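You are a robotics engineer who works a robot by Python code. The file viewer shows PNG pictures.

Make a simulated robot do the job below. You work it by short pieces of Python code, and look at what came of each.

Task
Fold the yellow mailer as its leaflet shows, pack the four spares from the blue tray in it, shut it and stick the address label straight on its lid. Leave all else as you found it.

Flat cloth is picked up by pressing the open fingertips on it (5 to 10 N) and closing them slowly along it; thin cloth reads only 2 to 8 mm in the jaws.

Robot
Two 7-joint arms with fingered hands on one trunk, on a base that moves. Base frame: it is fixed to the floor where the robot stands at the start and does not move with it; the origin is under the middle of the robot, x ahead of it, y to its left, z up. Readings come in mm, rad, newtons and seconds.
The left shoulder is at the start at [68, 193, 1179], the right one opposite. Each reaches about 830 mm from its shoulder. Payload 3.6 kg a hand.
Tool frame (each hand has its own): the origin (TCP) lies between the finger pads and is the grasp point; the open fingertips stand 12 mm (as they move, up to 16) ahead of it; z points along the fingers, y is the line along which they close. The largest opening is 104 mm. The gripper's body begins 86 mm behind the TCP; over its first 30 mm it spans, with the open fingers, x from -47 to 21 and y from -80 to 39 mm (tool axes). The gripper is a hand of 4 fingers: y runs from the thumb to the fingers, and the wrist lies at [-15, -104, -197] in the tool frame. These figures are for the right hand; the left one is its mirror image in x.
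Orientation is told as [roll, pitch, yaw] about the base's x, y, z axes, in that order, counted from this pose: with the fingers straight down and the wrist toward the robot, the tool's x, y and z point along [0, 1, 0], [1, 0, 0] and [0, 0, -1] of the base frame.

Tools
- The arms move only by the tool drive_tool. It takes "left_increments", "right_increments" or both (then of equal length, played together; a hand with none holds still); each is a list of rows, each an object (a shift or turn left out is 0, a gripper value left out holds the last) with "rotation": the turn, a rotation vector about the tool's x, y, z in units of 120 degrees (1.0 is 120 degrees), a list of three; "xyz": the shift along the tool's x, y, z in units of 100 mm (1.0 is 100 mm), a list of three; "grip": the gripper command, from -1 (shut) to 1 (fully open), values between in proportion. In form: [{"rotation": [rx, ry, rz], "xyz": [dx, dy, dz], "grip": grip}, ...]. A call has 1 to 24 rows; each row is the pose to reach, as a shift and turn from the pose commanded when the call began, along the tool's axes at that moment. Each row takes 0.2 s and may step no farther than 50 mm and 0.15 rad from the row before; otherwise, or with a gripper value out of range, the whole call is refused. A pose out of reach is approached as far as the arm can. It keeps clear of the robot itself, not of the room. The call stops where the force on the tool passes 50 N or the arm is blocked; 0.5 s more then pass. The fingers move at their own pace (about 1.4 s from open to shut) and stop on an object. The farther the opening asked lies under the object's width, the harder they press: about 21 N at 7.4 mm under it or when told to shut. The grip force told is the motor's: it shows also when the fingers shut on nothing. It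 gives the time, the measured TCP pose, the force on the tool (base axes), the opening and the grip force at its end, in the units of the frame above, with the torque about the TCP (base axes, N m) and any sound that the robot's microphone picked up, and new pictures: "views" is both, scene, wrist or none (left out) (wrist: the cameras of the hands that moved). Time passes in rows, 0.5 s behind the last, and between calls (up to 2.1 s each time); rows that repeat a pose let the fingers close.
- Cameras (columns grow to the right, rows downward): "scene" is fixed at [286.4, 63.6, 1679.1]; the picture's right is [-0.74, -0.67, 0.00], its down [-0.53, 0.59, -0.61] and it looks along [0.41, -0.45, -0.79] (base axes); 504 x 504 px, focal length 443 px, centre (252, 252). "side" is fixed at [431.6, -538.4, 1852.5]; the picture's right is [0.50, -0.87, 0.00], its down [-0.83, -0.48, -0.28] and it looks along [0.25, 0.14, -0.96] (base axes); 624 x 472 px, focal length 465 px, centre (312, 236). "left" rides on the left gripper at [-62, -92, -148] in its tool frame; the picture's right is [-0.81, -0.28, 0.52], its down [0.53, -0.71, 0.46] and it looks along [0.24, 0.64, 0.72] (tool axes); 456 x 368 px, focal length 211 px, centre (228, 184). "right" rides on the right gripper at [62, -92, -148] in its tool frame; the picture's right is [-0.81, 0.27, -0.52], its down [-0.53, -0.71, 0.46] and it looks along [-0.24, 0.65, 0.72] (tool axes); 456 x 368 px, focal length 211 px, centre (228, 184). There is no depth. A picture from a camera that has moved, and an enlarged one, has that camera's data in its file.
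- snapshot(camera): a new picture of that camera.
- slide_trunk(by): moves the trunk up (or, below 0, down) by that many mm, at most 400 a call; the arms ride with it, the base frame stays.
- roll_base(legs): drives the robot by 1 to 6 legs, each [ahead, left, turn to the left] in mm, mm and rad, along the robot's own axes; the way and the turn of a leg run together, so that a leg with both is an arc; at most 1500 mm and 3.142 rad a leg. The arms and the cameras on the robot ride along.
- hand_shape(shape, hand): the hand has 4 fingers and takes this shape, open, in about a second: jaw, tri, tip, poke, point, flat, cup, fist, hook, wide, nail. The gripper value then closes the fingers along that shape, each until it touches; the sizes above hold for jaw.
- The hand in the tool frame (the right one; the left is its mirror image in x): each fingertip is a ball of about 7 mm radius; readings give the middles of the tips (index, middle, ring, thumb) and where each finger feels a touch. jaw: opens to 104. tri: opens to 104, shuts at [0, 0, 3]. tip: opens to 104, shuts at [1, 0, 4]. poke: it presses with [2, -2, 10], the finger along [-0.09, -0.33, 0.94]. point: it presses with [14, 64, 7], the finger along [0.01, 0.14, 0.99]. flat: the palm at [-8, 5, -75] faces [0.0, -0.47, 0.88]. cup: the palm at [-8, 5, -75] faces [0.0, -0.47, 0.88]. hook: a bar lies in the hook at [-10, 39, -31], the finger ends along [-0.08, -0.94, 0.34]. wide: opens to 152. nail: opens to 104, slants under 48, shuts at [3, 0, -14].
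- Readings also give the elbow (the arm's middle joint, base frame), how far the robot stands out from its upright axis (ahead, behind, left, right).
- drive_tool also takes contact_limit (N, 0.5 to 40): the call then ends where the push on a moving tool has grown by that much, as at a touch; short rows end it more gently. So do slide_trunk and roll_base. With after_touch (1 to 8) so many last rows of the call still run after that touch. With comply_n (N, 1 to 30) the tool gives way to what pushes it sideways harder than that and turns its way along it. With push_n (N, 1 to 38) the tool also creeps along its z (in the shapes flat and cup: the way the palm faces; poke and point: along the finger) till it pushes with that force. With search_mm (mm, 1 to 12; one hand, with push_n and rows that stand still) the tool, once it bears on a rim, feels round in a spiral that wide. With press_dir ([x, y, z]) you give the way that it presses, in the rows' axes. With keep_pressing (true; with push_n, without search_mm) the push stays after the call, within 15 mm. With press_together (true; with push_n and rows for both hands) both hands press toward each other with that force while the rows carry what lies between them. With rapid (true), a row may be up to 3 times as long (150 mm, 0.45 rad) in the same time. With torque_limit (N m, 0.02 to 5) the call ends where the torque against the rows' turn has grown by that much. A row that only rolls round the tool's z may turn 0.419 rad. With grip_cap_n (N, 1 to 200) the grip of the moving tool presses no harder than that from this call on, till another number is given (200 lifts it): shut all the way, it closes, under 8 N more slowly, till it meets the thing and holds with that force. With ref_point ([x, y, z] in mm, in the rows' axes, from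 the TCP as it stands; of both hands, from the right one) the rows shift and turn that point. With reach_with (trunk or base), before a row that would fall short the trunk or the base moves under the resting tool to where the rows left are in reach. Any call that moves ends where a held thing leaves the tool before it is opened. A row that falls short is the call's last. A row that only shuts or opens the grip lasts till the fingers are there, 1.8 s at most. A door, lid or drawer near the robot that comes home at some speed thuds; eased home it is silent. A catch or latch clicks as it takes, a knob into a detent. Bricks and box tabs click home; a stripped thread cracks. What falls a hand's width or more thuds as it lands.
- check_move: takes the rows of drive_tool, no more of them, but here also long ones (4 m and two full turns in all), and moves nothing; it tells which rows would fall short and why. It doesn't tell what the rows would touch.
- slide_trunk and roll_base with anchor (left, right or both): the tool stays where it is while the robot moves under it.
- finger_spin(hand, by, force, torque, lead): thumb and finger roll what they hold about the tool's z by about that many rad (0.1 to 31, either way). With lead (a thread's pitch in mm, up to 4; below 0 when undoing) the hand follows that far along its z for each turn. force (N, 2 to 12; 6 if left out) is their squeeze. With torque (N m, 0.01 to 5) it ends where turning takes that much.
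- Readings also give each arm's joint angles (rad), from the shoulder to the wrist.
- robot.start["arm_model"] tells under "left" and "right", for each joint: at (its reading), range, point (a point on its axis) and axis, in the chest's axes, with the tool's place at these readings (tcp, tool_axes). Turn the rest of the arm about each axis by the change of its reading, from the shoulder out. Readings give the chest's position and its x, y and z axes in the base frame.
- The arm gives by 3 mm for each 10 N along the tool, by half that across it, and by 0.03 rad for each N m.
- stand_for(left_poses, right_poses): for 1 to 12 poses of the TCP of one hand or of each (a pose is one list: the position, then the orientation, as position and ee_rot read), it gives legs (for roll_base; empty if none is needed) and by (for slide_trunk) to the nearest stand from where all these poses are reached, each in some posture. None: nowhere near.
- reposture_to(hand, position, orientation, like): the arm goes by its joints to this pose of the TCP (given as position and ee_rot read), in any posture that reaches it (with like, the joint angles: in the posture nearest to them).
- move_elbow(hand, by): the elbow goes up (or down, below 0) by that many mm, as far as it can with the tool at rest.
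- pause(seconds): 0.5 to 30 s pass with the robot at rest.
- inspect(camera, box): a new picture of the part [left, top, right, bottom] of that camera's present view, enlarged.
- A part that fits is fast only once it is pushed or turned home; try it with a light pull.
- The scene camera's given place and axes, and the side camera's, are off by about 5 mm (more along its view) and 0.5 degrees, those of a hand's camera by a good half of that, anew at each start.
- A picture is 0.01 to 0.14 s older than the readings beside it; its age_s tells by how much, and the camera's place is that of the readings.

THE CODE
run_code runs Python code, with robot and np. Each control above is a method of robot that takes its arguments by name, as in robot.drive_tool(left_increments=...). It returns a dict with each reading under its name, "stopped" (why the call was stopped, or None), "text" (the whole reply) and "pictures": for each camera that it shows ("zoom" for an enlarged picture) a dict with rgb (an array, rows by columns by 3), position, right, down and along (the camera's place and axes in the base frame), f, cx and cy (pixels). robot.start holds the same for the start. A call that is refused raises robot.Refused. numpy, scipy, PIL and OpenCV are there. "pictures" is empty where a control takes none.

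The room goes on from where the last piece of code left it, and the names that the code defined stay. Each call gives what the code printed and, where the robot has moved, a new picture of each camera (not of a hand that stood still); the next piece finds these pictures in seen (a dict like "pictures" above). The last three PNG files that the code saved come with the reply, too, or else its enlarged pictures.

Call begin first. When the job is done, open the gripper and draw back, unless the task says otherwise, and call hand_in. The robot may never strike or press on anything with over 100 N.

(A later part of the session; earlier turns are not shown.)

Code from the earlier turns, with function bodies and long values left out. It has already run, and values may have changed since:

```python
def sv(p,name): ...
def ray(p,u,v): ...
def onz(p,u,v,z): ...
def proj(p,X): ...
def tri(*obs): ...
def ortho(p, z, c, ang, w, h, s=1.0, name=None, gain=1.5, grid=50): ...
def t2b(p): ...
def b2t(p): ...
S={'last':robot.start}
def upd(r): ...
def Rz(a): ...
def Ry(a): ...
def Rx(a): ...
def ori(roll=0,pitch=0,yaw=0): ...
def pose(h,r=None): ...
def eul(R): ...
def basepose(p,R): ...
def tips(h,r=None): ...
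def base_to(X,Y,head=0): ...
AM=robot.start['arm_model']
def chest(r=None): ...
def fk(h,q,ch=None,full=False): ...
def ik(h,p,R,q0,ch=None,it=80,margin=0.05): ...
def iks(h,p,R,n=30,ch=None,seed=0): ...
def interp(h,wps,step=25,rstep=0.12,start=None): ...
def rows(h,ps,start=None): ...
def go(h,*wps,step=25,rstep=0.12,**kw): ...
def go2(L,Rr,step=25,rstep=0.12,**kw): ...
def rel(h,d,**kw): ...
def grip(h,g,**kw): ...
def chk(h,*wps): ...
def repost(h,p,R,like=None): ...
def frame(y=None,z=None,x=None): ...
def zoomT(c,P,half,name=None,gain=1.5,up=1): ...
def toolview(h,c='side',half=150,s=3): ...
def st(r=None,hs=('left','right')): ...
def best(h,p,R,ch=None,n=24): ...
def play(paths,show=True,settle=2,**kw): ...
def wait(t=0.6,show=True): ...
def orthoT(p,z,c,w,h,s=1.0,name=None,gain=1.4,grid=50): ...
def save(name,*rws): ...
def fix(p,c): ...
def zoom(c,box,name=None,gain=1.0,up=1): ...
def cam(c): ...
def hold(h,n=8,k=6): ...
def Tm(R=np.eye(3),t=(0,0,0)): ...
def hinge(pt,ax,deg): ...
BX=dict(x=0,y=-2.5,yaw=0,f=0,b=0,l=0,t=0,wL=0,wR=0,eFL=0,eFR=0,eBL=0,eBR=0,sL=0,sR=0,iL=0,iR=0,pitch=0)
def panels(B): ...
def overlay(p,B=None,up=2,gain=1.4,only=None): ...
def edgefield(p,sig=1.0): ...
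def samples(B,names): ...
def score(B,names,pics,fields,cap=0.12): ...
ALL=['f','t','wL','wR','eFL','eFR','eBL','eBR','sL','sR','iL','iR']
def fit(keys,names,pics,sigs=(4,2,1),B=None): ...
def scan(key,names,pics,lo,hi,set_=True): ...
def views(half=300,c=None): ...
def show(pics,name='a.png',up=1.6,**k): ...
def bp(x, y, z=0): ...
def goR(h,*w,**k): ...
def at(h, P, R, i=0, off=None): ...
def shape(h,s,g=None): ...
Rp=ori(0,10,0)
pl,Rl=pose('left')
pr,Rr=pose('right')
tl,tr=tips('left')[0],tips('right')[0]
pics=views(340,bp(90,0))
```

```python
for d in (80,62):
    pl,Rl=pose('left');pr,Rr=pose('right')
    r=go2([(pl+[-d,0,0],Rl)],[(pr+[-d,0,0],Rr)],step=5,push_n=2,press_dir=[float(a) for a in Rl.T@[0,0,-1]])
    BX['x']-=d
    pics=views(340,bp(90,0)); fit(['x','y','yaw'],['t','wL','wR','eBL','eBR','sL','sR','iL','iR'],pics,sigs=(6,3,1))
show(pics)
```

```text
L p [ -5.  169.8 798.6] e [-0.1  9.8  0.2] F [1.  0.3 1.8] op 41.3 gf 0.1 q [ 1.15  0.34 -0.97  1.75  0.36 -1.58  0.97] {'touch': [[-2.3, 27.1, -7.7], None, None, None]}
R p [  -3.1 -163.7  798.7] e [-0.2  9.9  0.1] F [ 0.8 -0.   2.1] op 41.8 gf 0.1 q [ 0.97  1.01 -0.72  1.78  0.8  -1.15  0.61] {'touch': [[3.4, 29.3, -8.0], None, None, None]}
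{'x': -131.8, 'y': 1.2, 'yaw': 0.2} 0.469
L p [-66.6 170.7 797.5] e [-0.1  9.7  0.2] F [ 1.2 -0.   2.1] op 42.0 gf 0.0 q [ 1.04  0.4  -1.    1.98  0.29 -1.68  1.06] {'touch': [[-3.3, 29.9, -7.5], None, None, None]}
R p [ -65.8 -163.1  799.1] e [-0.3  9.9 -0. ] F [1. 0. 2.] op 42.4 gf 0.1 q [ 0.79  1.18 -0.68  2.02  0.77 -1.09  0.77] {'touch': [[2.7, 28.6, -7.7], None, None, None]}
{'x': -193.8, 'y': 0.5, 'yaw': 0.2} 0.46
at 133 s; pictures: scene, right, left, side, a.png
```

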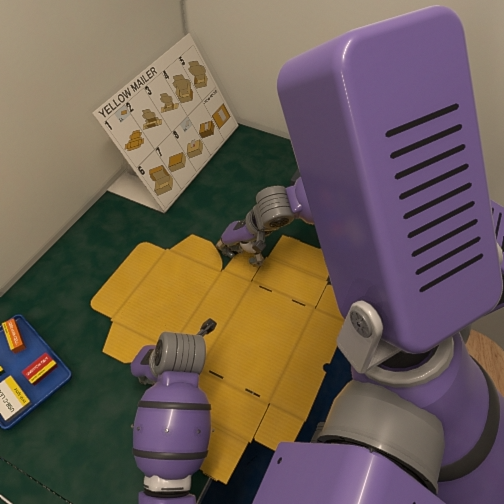

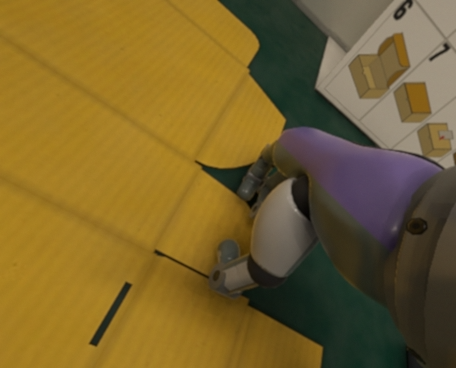

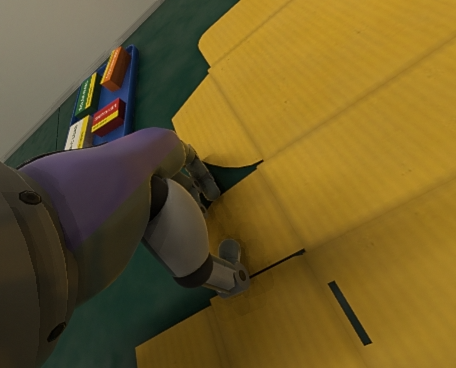

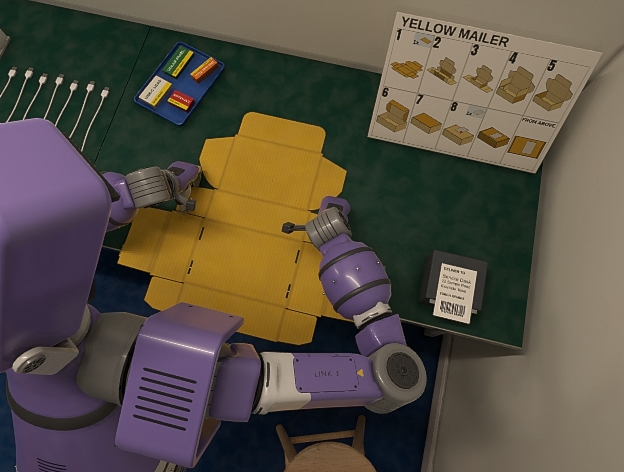

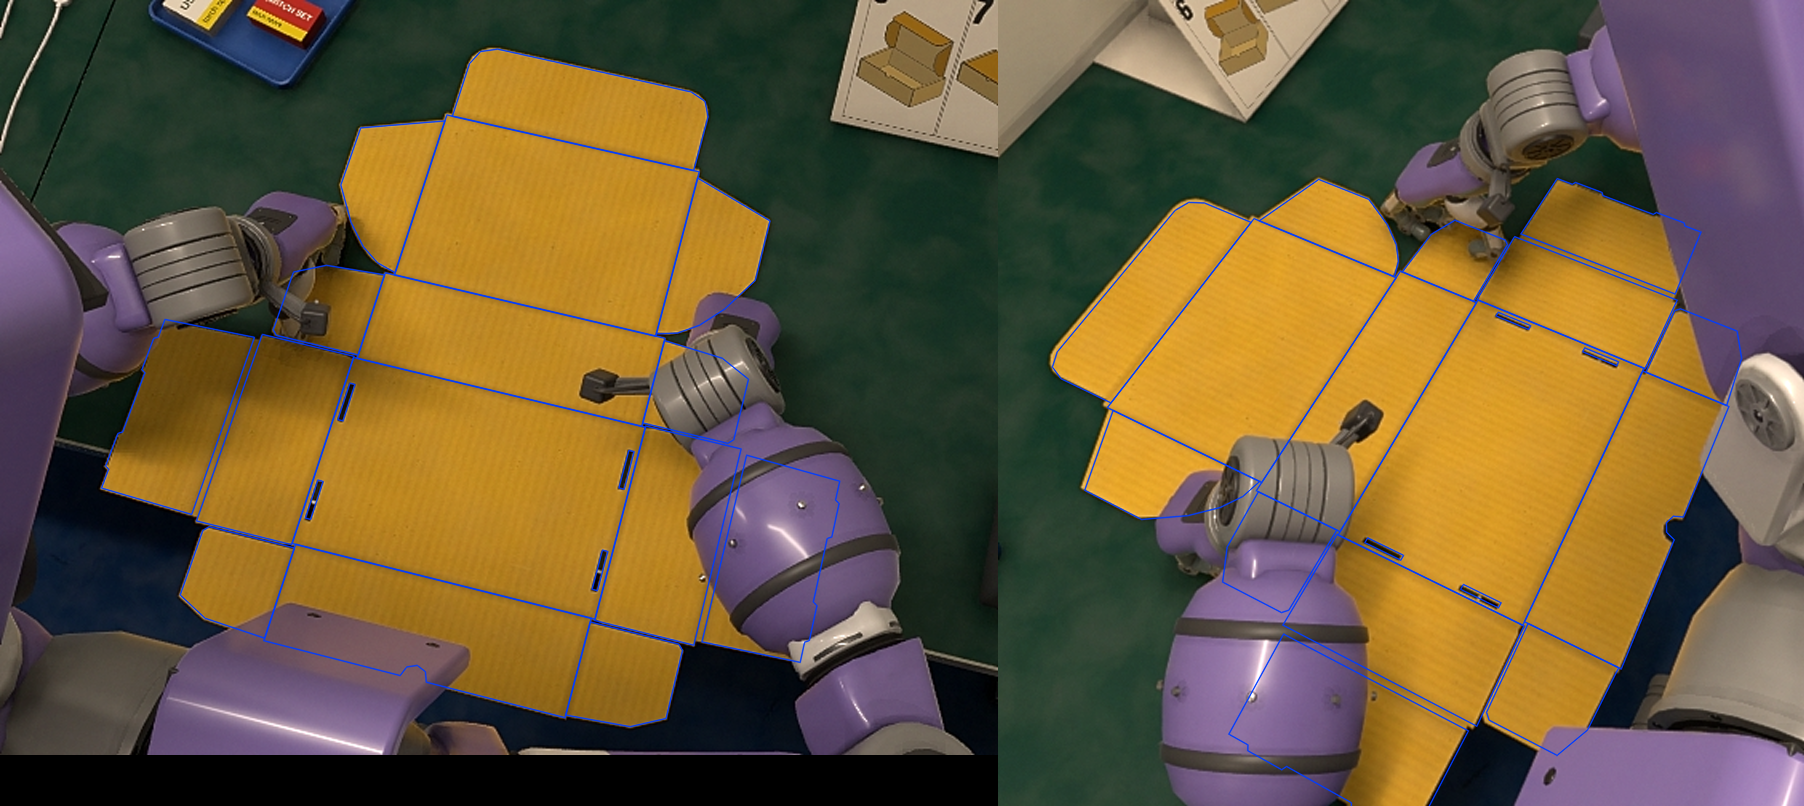

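```python
pl,Rl=pose('left');pr,Rr=pose('right')
r=go2([(pl+[5,0,0],Rl),(pl+[5,0,90],Rl)],[(pr+[5,0,0],Rr),(pr+[5,-30,90],Rr)])
def track(h,path,q0,ch=None):
    lo,hi=np.array(AM[h]['range']).T; q=np.array(q0,float); ms=[];qs=[]
    for p,R in path:
        q,ok=ik(h,np.array(p,float),R,q,ch,it=60)
        if not ok: return -1,qs
        ms.append(np.minimum(q-lo,hi-q).min()); qs.append(q)
    return min(ms),qs
def plan(h,path,ch=None,n=30,top=4):
    res=[]
    for m,q,e in iks(h,path[0][0],path[0][1],n=n,ch=ch):
        if q[0]<-0.3: continue
        mm,qs=track(h,path,q,ch); res.append((mm,q,qs[-1] if qs else None,e,len(qs)))
    res.sort(key=lambda a:(-a[0],-a[4]))
    for a in res[:top]: print('  ',round(a[0],2),a[4],a[1],a[2],a[3].round())
    return res
a=np.radians(12); Rs=frame(z=[0,np.cos(a),-np.sin(a)],x=[1,0,0])
def lidpose(th,r=172,y=-140,d=10,k=0.5):
    t=np.radians(th); P=bp(80+r*np.cos(t)+d*np.sin(t),y,r*np.sin(t)-d*np.cos(t))
    return at('right',P,Ry(-th*k)@Rs,off=[-10,58,3])
res=plan('right',[lidpose(t) for t in range(10,131,20)])
best('left',[-262,20,810],ori(0,0,-90));best('left',[-200,20,815],ori(0,0,-20));best('left',[-200,20,815],ori(0,0,-40));
```

```text
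L p [-62.2 168.2 887.1] e [-0.1  9.8  0.2] F [-0.1  0.1  0.6] op 41.2 gf 0.1 q [ 1.17  0.34 -0.89  2.09  0.42 -1.94  1.03] 
R p [ -60.8 -193.4  885.5] e [-0.2 10.   0.1] F [0.2 0.1 0.3] op 42.5 gf 0.1 q [ 0.89  1.34 -0.56  2.08  1.03 -1.18  0.68] 
   0.18 7 [ 1.25  0.73 -0.44  0.97  1.54 -1.61  1.47] [-0.3   0.23  1.02  2.3   1.96 -1.4   0.68] [-249. -249. 1027.]
   0.18 7 [ 1.21  0.66 -0.27  0.97 -1.75  1.7  -1.68] [-0.18  0.15  1.07  2.3  -1.24  1.54 -2.41] [-247. -235. 1014.]
   0.18 7 [ 1.2   0.6  -0.14  0.97 -1.87  1.76 -1.7 ] [-0.04  0.09  1.14  2.3  -1.3   1.69 -2.36] [-243. -223. 1005.]
   0.17 7 [ 1.19  0.54 -0.03  0.97 -1.98  1.81 -1.72] [ 0.07  0.04  1.2   2.3  -1.34  1.82 -2.33] [-239. -211.  999.]
   left [-262, 20, 810] q6 -1 0.35 [ 0.79  0.21 -1.1   2.17  0.6  -1.46 -0.25] [-331.9   374.99  889.38]
   left [-262, 20, 810] q6 1 0.22 [ 0.67  0.15 -1.    2.17 -2.59  1.53  2.78] [-363.07  355.99  877.64]
   left [-200, 20, 815] q6 -1 0.33 [ 0.47 -0.08 -1.04  2.12 -0.43 -1.64  0.53] [-426.55  284.78  871.33]
   left [-200, 20, 815] q6 1 0.17 [ 1.7   0.03 -1.95  2.12 -2.69  1.62 -1.28] [-149.63  316.02 1063.94]
   left [-200, 20, 815] q6 -1 0.35 [ 0.79  0.15 -1.18  2.16  0.02 -1.58  0.57] [-331.8   352.44  887.09]
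   left [-200, 20, 815] q6 1 0.07 [ 1.55  0.2  -1.81  2.16 -2.79  1.42 -1.78] [-169.78  369.81 1026.03]
at 134 s; pictures: scene, right, left, side
```

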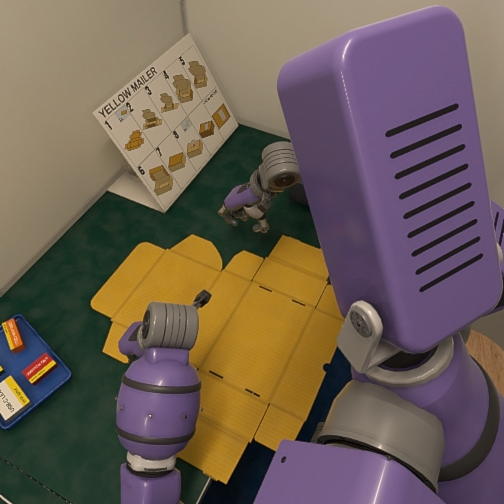

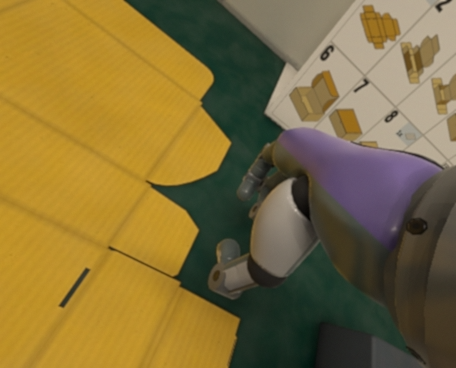

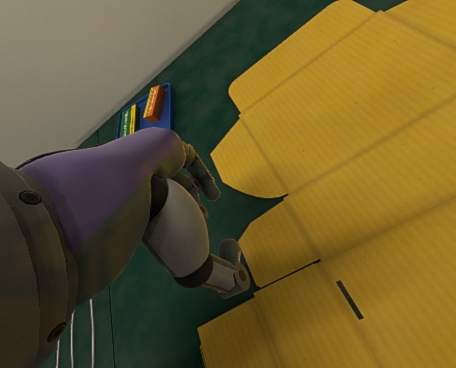

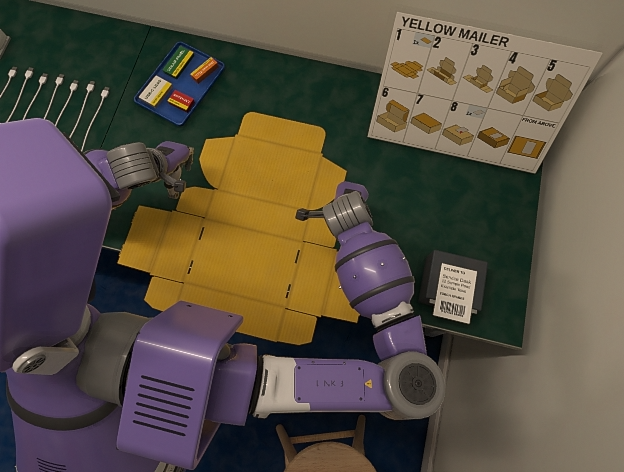

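```python
shape('right','jaw',1); shape('left','jaw',0.6)
p,R=at('right',[55,-215,930],Rs,off=[-10,58,3])
print(p)
repost('right',p,R,[1.25,0.8,-0.5,1.1,1.6,-1.6,1.4])
Rl=ori(0,-12,-90)
go('left',([-200,60,900],ori(0,0,-60)),([-262,0,850],Rl),([-262,0,825],Rl),step=35)
print(tips('left'),tips('right'),S['last']['left_elbow'])
```

```text
[  65.   -205.88  987.36]
R p [  64.9 -205.7  988.5] e [  0.4  78.2 -89.5] F [-0.5  0.1  0. ] op 95.7 gf 0.1 q [ 1.73  0.84 -0.94  0.62  1.84 -1.8   1.38] 
L p [-261.3    2.3  824.9] e [ -0.2 -12.  -90. ] F [-0.1  0.  -0.3] op 85.3 gf 0.0 q [ 1.06  0.39 -1.36  2.2   0.71 -1.01 -0.02] 
[[-267.3   -45.84  831.24]
 [-250.8   -46.74  830.77]
 [-234.39  -45.89  834.23]
 [-261.67   49.16  812.1 ]] [[  70.92 -215.12  929.51]
 [  53.31 -213.66  928.95]
 [  37.52 -217.3   930.38]
 [  64.08 -191.54 1045.52]] [381.3, 110.7, 936.5]
at 145 s; pictures: scene, right, left, side
```

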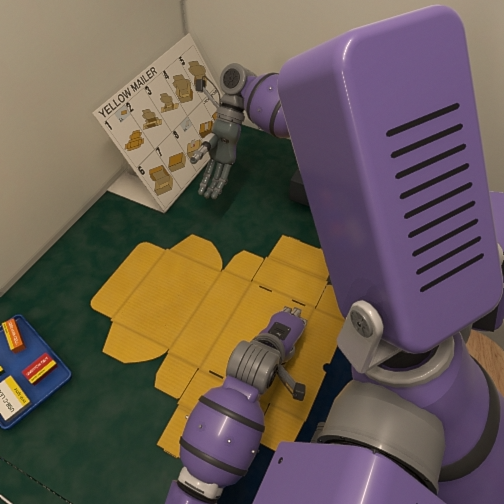

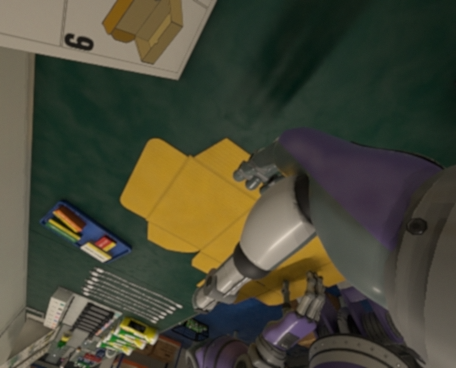

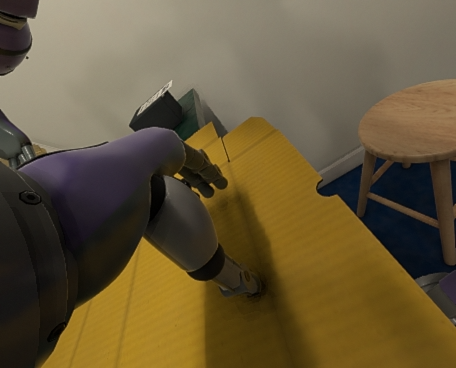

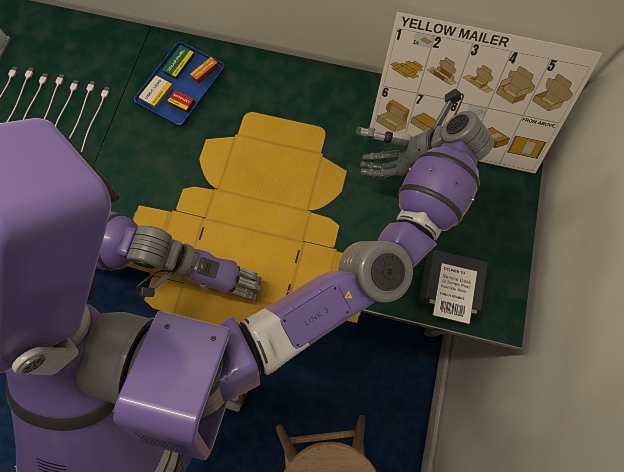

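```python
go('right',at('right',[57,-205,830],Rs,off=[-10,58,3]))
go('right',at('right',[57,-205,800],Rs,off=[-10,58,3]),step=3,contact_limit=2); print(tips('right'))
rel('right',[0,0,2])
p,R=pose('left')
go('left',(p+[0,0,-7],R),step=1); print(tips('left')[3])
pics=views(300,bp(100,0,20)); show(pics)
```

```text
R p [  67.4 -196.5  885.5] e [  0.   77.8 -90.3] F [-0.1 -0.5 -0.3] op 95.7 gf 0.0 q [ 1.63  0.69 -0.93  0.34  1.78 -1.69  1.14] 
R p [  66.2 -195.2  872.8] e [ -0.2  77.8 -90.5] F [-0.5  0.4 -0.8] op 95.7 gf 0.0 q [ 1.64  0.62 -0.83  0.2   1.65 -1.69  1.06] 
  stopped: None {'right hand out of reach, approached as far as the arm can': 'row 6 (row 6: the arm is stretched; short by 3.0 mm and 0.0 rad)'}
[[  72.26 -205.18  814.27]
 [  54.66 -203.58  813.75]
 [  38.85 -207.08  815.26]
 [  65.96 -180.62  930.11]]
R p [  65.5 -195.2  874.7] e [ -0.3  77.7 -90.6] F [ 0.3  0.3 -0. ] op 95.7 gf 0.1 q [ 1.63  0.66 -0.92  0.27  1.75 -1.68  1.1 ] 
L p [-261.8    2.3  821. ] e [ -0.1 -11.5 -90. ] F [-1.2  0.9  6.3] op 83.5 gf 0.1 q [ 1.06  0.39 -1.36  2.18  0.7  -1.01 -0.02] {'touch': [None, None, None, [5.0, -55.0, 9.7]]}
[-261.78   50.56  807.71]
at 152 s; pictures: scene, right, left, side, a.png
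```

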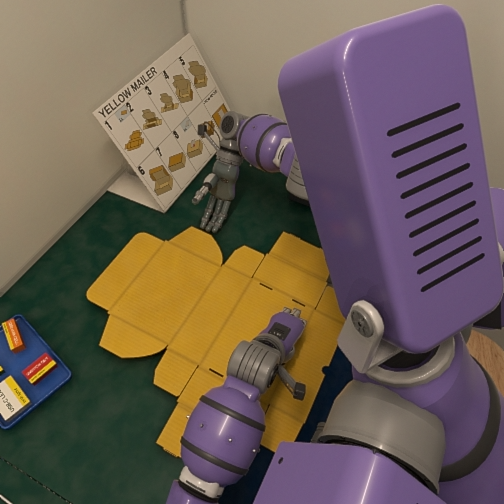

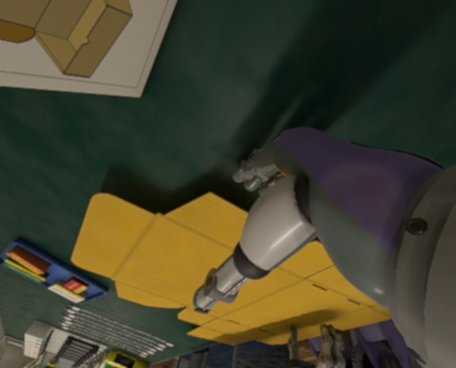

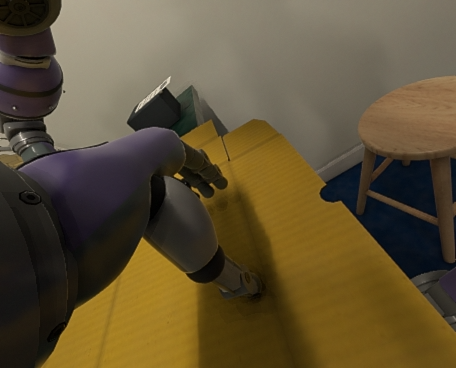

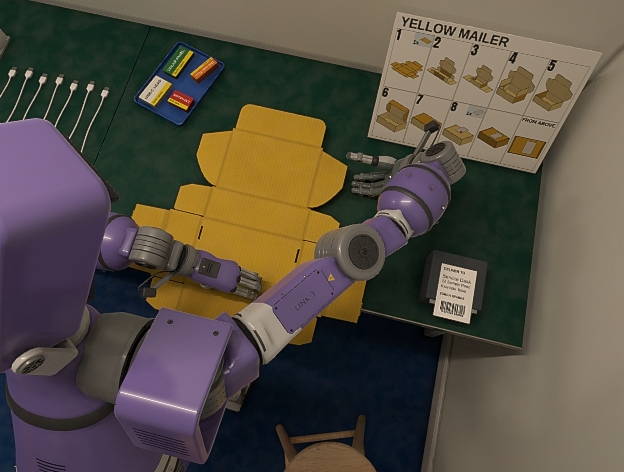

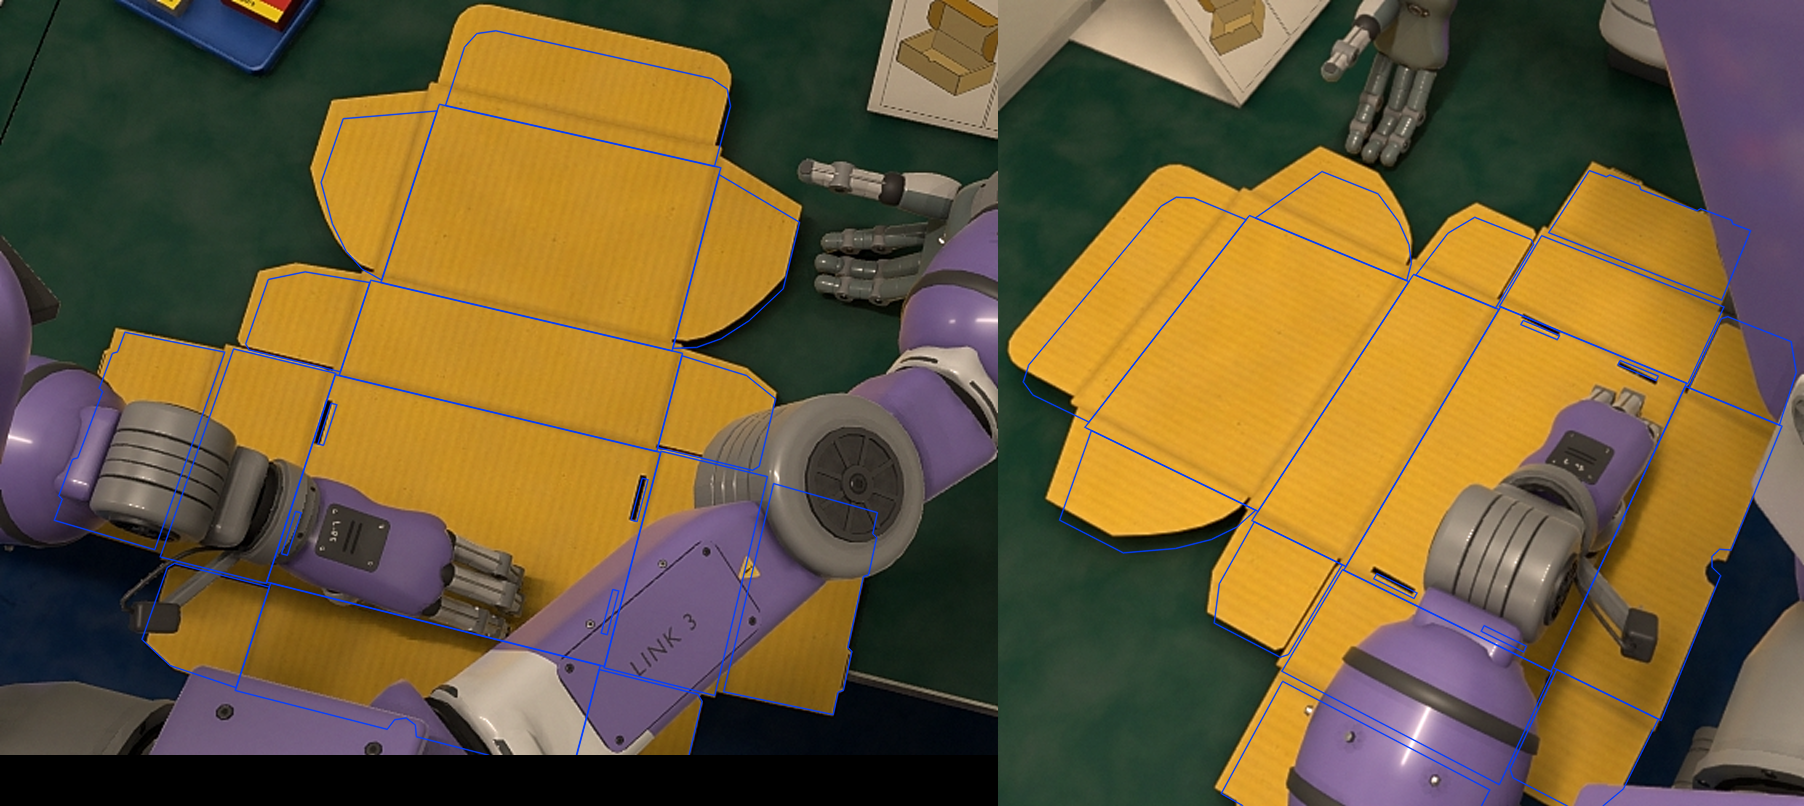

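```python
for nm,a,b in [('wingR far',(801,207),(1322-998,147)),('wingL far',(332,100),(1046-998,497)),('earR',(776,393),(1477-998,203))]:
    print(nm,*[ (b2t(X).round(1),e) for X,e in [tri((pics[0],a[0]/1.6,a[1]/1.6),(pics[1],b[0]/1.6,b[1]/1.6))]])
```

```text
wingR far (array([  84.2, -179.9,  837.7]), [0.3, 0.3])
wingL far (array([ 85.4, 183.2, 838.8]), [1.7, 1.7])
earR (array([ -55.8, -194.6,  823.4]), [0.1, 0.1])
at 152 s; pictures: none, as the robot has not moved
```

```python
go('right',at('right',[57,-152,815],Rs,off=[-10,58,3]),step=8); print(tips('right')[:3])
p,R=pose('left'); go('left',(p+[0,0,8],R),step=1.5)
Rl=ori(0,0,-60)
goR('left',([-255,5,850],R),(bp(-8,25,35),Rl),(bp(-8,25,22),Rl))
go('left',(bp(-8,25,0),Rl),step=3,contact_limit=4)
hold('left',10,6); wait(0.6)
BX['b']=10
pics=views(300,bp(100,0,20)); fit(['x','y','yaw'],['f','eFL','eFR','sL','sR','iL','iR'],pics,sigs=(3,1)); fit(['b','l'],['t','wL','eBL','eBR'],pics,sigs=(4,2,1)); show(pics)
```

```text
R p [  67.6 -144.9  873.1] e [  0.7  78.3 -89.5] F [-0.1  0.1 -0.1] op 95.7 gf 0.1 q [ 1.46  0.76 -0.85  0.74  1.8  -1.57  1.39] 
[[  73.83 -154.34  814.51]
 [  56.23 -152.76  813.94]
 [  40.42 -156.29  815.36]]
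L p [-261.     1.3  827.2] e [ -0.2 -11.9 -90. ] F [ 0.   0.  -0.1] op 86.5 gf 0.1 q [ 1.06  0.39 -1.36  2.19  0.71 -1.02 -0.02] 
L p [-202.1   25.9  825.3] e [  0.   -0.4 -60. ] F [-0.  -0.4 -0.2] op 86.5 gf 0.1 q [ 1.03  0.29 -1.27  2.19  0.39 -1.41  0.45] 
L p [-201.6   25.2  814.9] e [  0.2  -0.3 -60. ] F [-0.  -0.5  4. ] op 81.3 gf 7.4 q [ 1.02  0.3  -1.28  2.17  0.38 -1.38  0.44] {'touch': [[-9.8, 48.0, 12.1], [12.7, 46.8, 11.9], None, [-2.7, -46.9, 11.6]]}
  stopped: stopped in row 6 (left hand): the force on the tool changed by as much as was asked; the commanded pose now lies on the row's line, as far along as the tool got 
L p [-201.6   24.6  814.1] e [  0.3  -0.2 -59.9] F [ 0.5 -1.1  7.7] op 80.7 gf 0.2 q [ 1.02  0.29 -1.28  2.16  0.37 -1.38  0.44] {'touch': [None, [8.1, 46.8, 11.0], None, [-3.7, -53.3, 10.2]]}
  stopped: None {'left_still pressing with': 10}
L p [-201.6   24.6  814.1] e [  0.3  -0.1 -59.9] F [ 0.6 -0.9 11. ] op 80.8 gf 0.5 q [ 1.02  0.29 -1.28  2.16  0.37 -1.38  0.44] {'touch': [None, [9.0, 47.5, 12.1], None, [-3.0, -53.4, 11.1]]}
R p [  65.9 -145.6  873.4] e [  0.6  78.4 -89.6] F [ 0.3 -0.4 -1. ] op 95.2 gf 0.0 q [ 1.46  0.76 -0.85  0.74  1.8  -1.57  1.39] {'touch': [[4.6, 39.7, -21.4], None, None, None]}
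  stopped: None {'left_still pressing with': 10}
{'x': -195.1, 'y': 3.5, 'yaw': 0.7} 0.307
{'b': 9.1, 'l': 0.9} 0.817
at 164 s; pictures: scene, right, left, side, a.png
```

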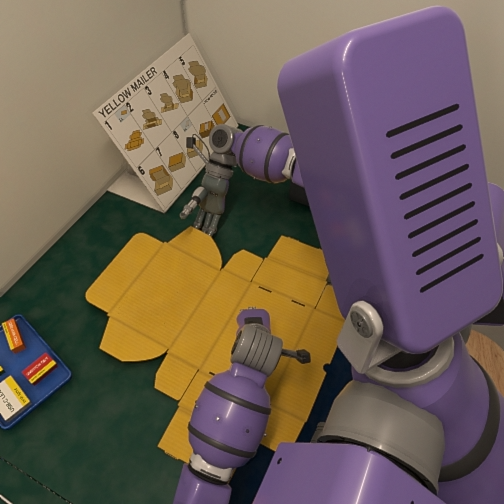

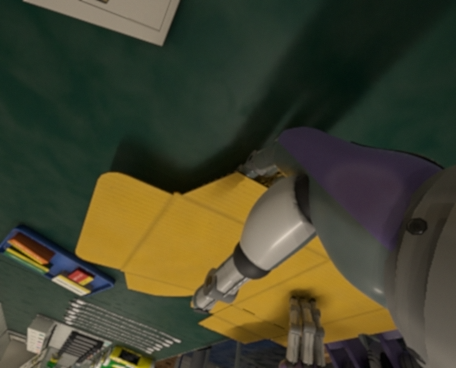

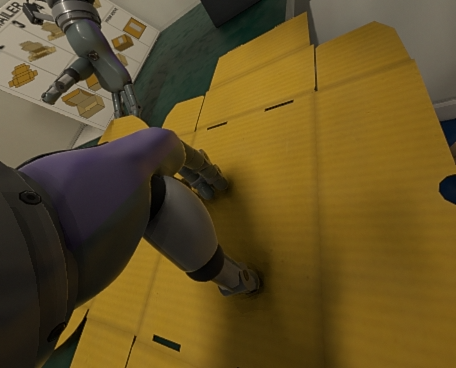

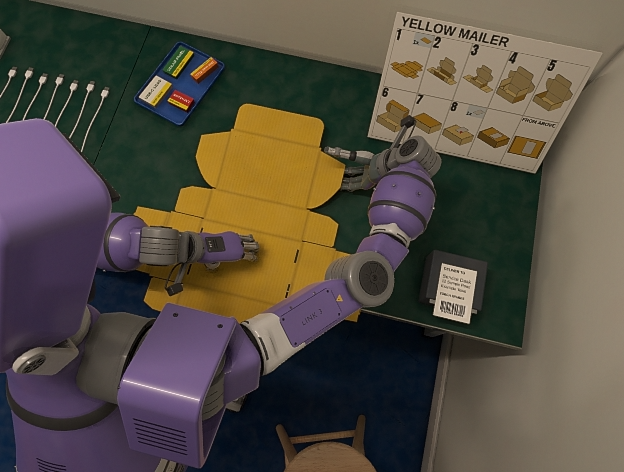

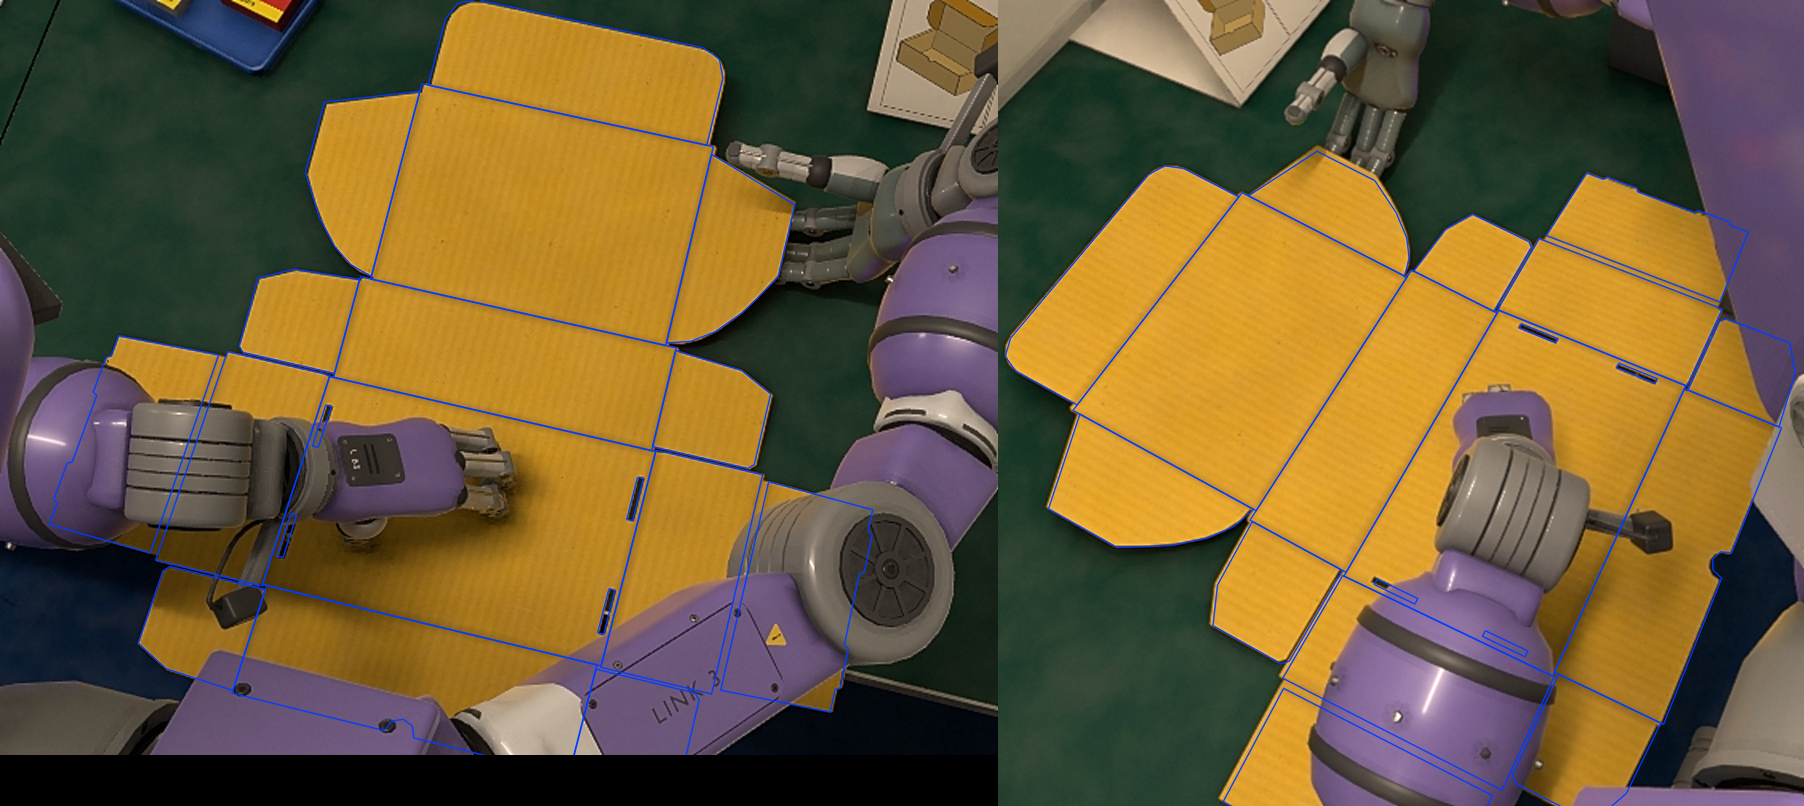

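```python
def lidpose(th,r=172,y=-140,d=20,k=0.5,inc=12):
    a=np.radians(inc); Rs=frame(z=[0,np.cos(a),-np.sin(a)],x=[1,0,0])
    t=np.radians(th); P=bp(80+r*np.cos(t)+d*np.sin(t),y,r*np.sin(t)-d*np.cos(t))
    return at('right',P,Ry(-(th-10)*k)@Rs,off=[-10,58,3])
go('right',lidpose(15,y=-150,inc=8),lidpose(25,y=-140,inc=0,d=18),lidpose(35,y=-132,inc=-10,d=14),step=8,rstep=0.05); wait(1)
BX['b']=33
pics=views(300,bp(100,0,60)); fit(['b','l'],['t','wL','eBL','eBR'],pics,sigs=(8,4,2,1)); scan('wR',['wR'],pics,-10,60); show(pics)
```

```text
R p [  34.4 -138.6  945.2] e [127.4  73.8  38.7] F [ 1.3 -0.9 -1.6] op 96.1 gf 0.0 q [ 1.23  0.88 -0.6   0.95  2.13 -1.58  1.25] {'touch': [None, None, [-29.9, 54.7, 1.8], None]}
  stopped: None {'left_still pressing with': 10}
L p [-201.3   24.2  814.4] e [  0.4  -0.5 -60. ] F [ 0.4 -0.1 10.5] op 81.4 gf 0.4 q [ 1.02  0.3  -1.28  2.16  0.37 -1.37  0.44] {'touch': [[-8.2, 51.4, 11.2], [9.9, 47.3, 10.9], None, [-1.9, -53.0, 11.2]]}
R p [  34.2 -138.7  945. ] e [127.4  74.   38.5] F [ 1.4 -1.7 -2. ] op 96.1 gf 0.0 q [ 1.23  0.88 -0.6   0.95  2.13 -1.58  1.25] {'touch': [None, None, [-29.1, 55.7, 2.1], None]}
  stopped: None {'left_still pressing with': 10}
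{'b': 30.8, 'l': 4.3} 0.575
wR 12.0 score 0.95 median 0.54
at 171 s; pictures: scene, right, side, a.png
```

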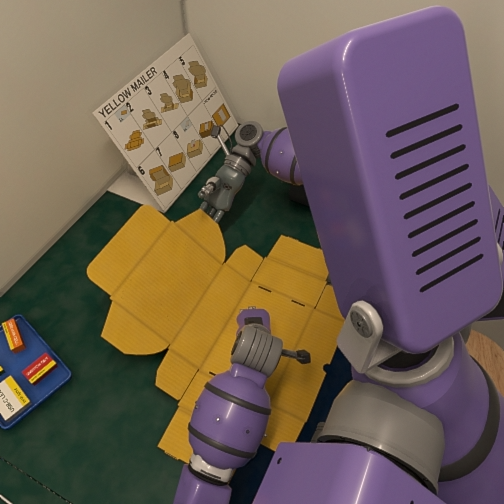

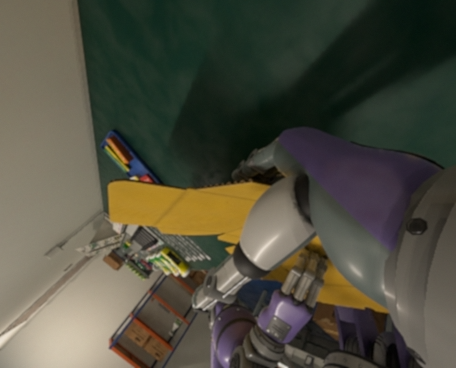

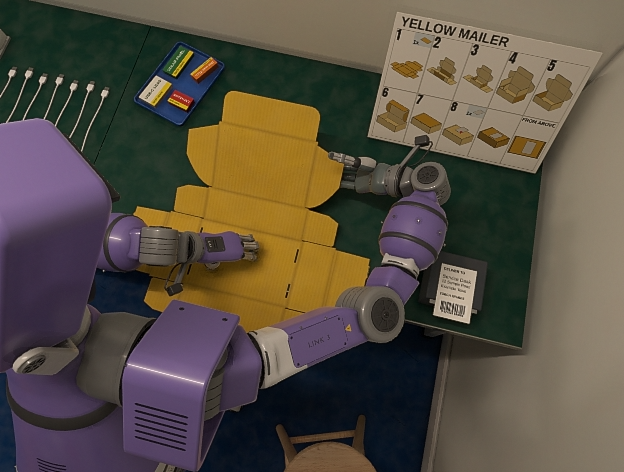

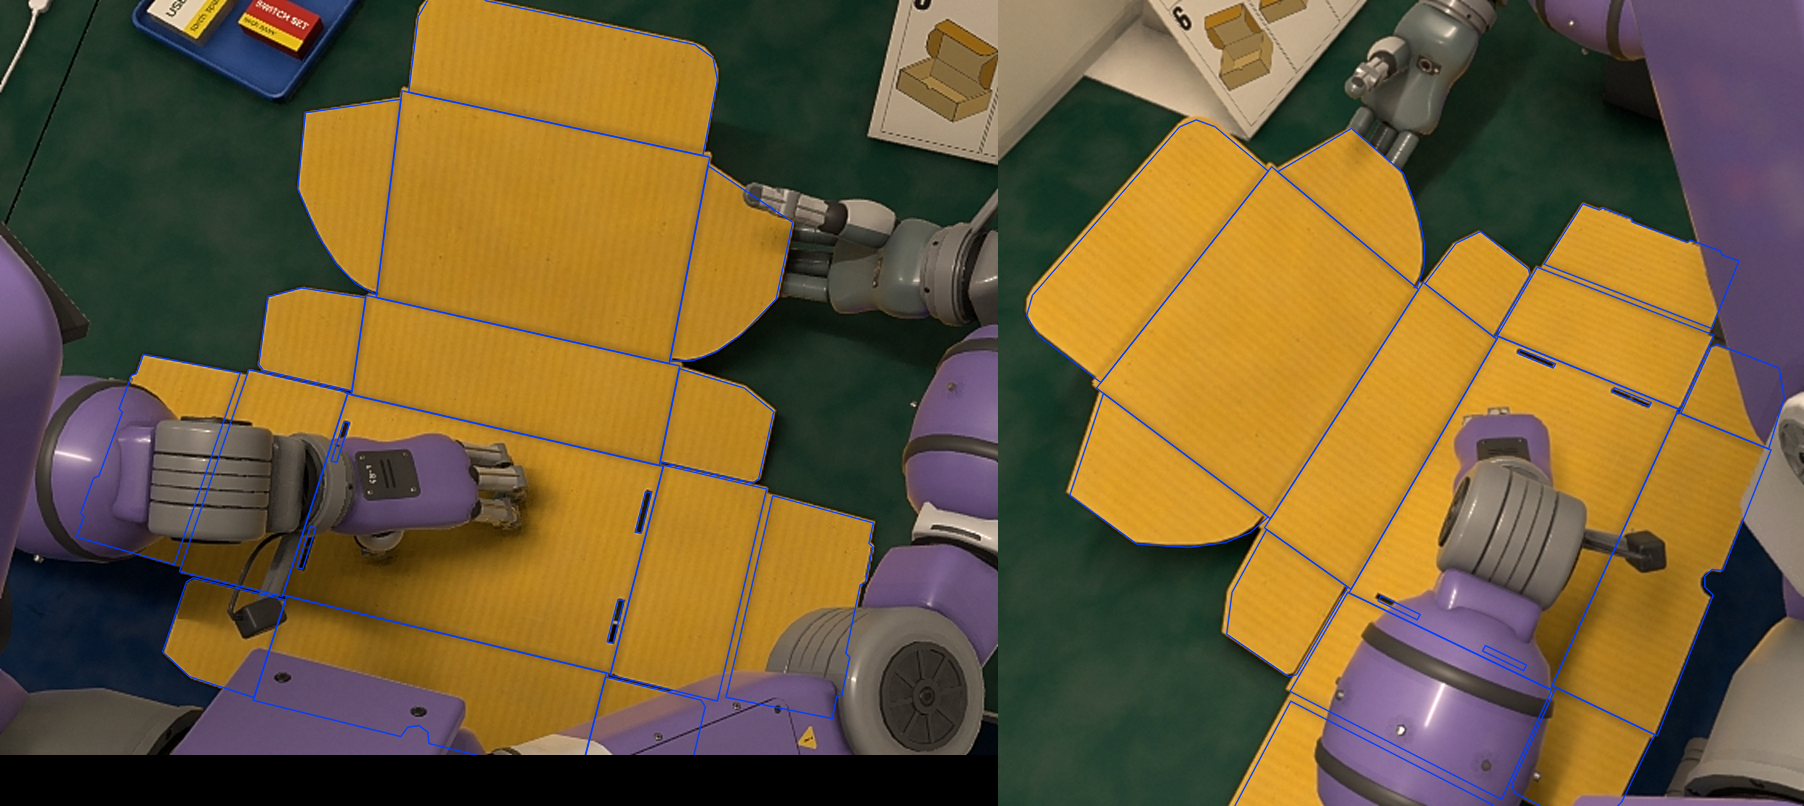

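```python
go('right',lidpose(45,y=-126,inc=-18,d=13,k=.6,r=165),lidpose(60,y=-124,inc=-20,d=13,k=.7,r=165),lidpose(75,y=-124,inc=-20,d=13,k=.7,r=165),step=8,rstep=0.05); wait(1)
BX['b']=72
pics=views(300,bp(60,0,100)); fit(['x','y','yaw'],['f','eFL','eFR','sL','sR','iL','iR'],pics,sigs=(2,1)); fit(['b','l'],['t','wL','eBL','eBR'],pics,sigs=(8,4,2,1)); scan('wR',['wR'],pics,-10,60); show(pics)
go('right',lidpose(60,y=-124,inc=-20,d=13,k=.7,r=165),lidpose(48,y=-124,inc=-20,d=13,k=.7,r=165),step=8,rstep=0.05); wait(1)
BX['b']=60;BX['l']=0
pics=views(300,bp(60,0,100)); fit(['b','l'],['t','wL','eBL','eBR'],pics,sigs=(8,4,2,1)); scan('wR',['wR'],pics,-10,60); show(pics,'b.png')
```

```text
R p [ -89.4 -141.2 1006.2] e [108.5  40.9  27. ] F [ 2.  -0.5 -0.8] op 96.1 gf 0.1 q [ 0.47  1.15 -0.07  1.54  2.52 -1.34  0.72] {'touch': [None, None, [-29.6, 55.1, 1.1], None]}
  stopped: None {'left_still pressing with': 10}
L p [-201.3   24.3  814. ] e [  0.3  -0.2 -59.9] F [ 0.3 -0.3 10.2] op 81.5 gf 0.4 q [ 1.02  0.29 -1.28  2.16  0.37 -1.37  0.44] {'touch': [None, [8.6, 47.4, 11.3], None, [-2.2, -54.0, 10.6]]}
R p [ -89.5 -141.1 1006.1] e [108.5  41.1  27. ] F [ 1.6 -0.5 -0.9] op 96.1 gf 0.1 q [ 0.47  1.15 -0.07  1.54  2.52 -1.34  0.72] {'touch': [None, None, [-29.4, 54.8, 1.9], None]}
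  stopped: None {'left_still pressing with': 10}
{'x': -195.1, 'y': 3.0, 'yaw': 0.8} 0.395
{'b': 71.5, 'l': 7.8} 0.624
wR 6.0 score 0.89 median 0.41
R p [  -7.4 -140.   966.4] e [124.8  57.4  39.5] F [ 0.2 -0.3 -0.3] op 96.1 gf 0.3 q [ 1.01  0.93 -0.42  1.08  2.3  -1.57  1.01] {'touch': [None, None, [-30.5, 55.5, 1.6], None]}
  stopped: None {'left_still pressing with': 10}
L p [-201.4   24.4  814. ] e [  0.3  -0.2 -59.9] F [ 0.3 -0.4  9.9] op 81.6 gf 0.3 q [ 1.02  0.29 -1.28  2.16  0.37 -1.37  0.44] {'touch': [None, [8.2, 47.3, 10.9], None, [-2.8, -53.9, 11.3]]}
R p [  -7.4 -140.2  966.4] e [124.7  57.3  39.5] F [ 0.3  0.1 -0.3] op 96.1 gf 0.0 q [ 1.01  0.93 -0.42  1.09  2.3  -1.57  1.01] {'touch': [None, None, [-29.0, 54.3, 1.8], None]}
  stopped: None {'left_still pressing with': 10}
{'b': 46.4, 'l': 0.3} 0.679
wR 5.0 score 0.96 median 0.52
at 184 s; pictures: scene, right, side, a.png, b.png
```

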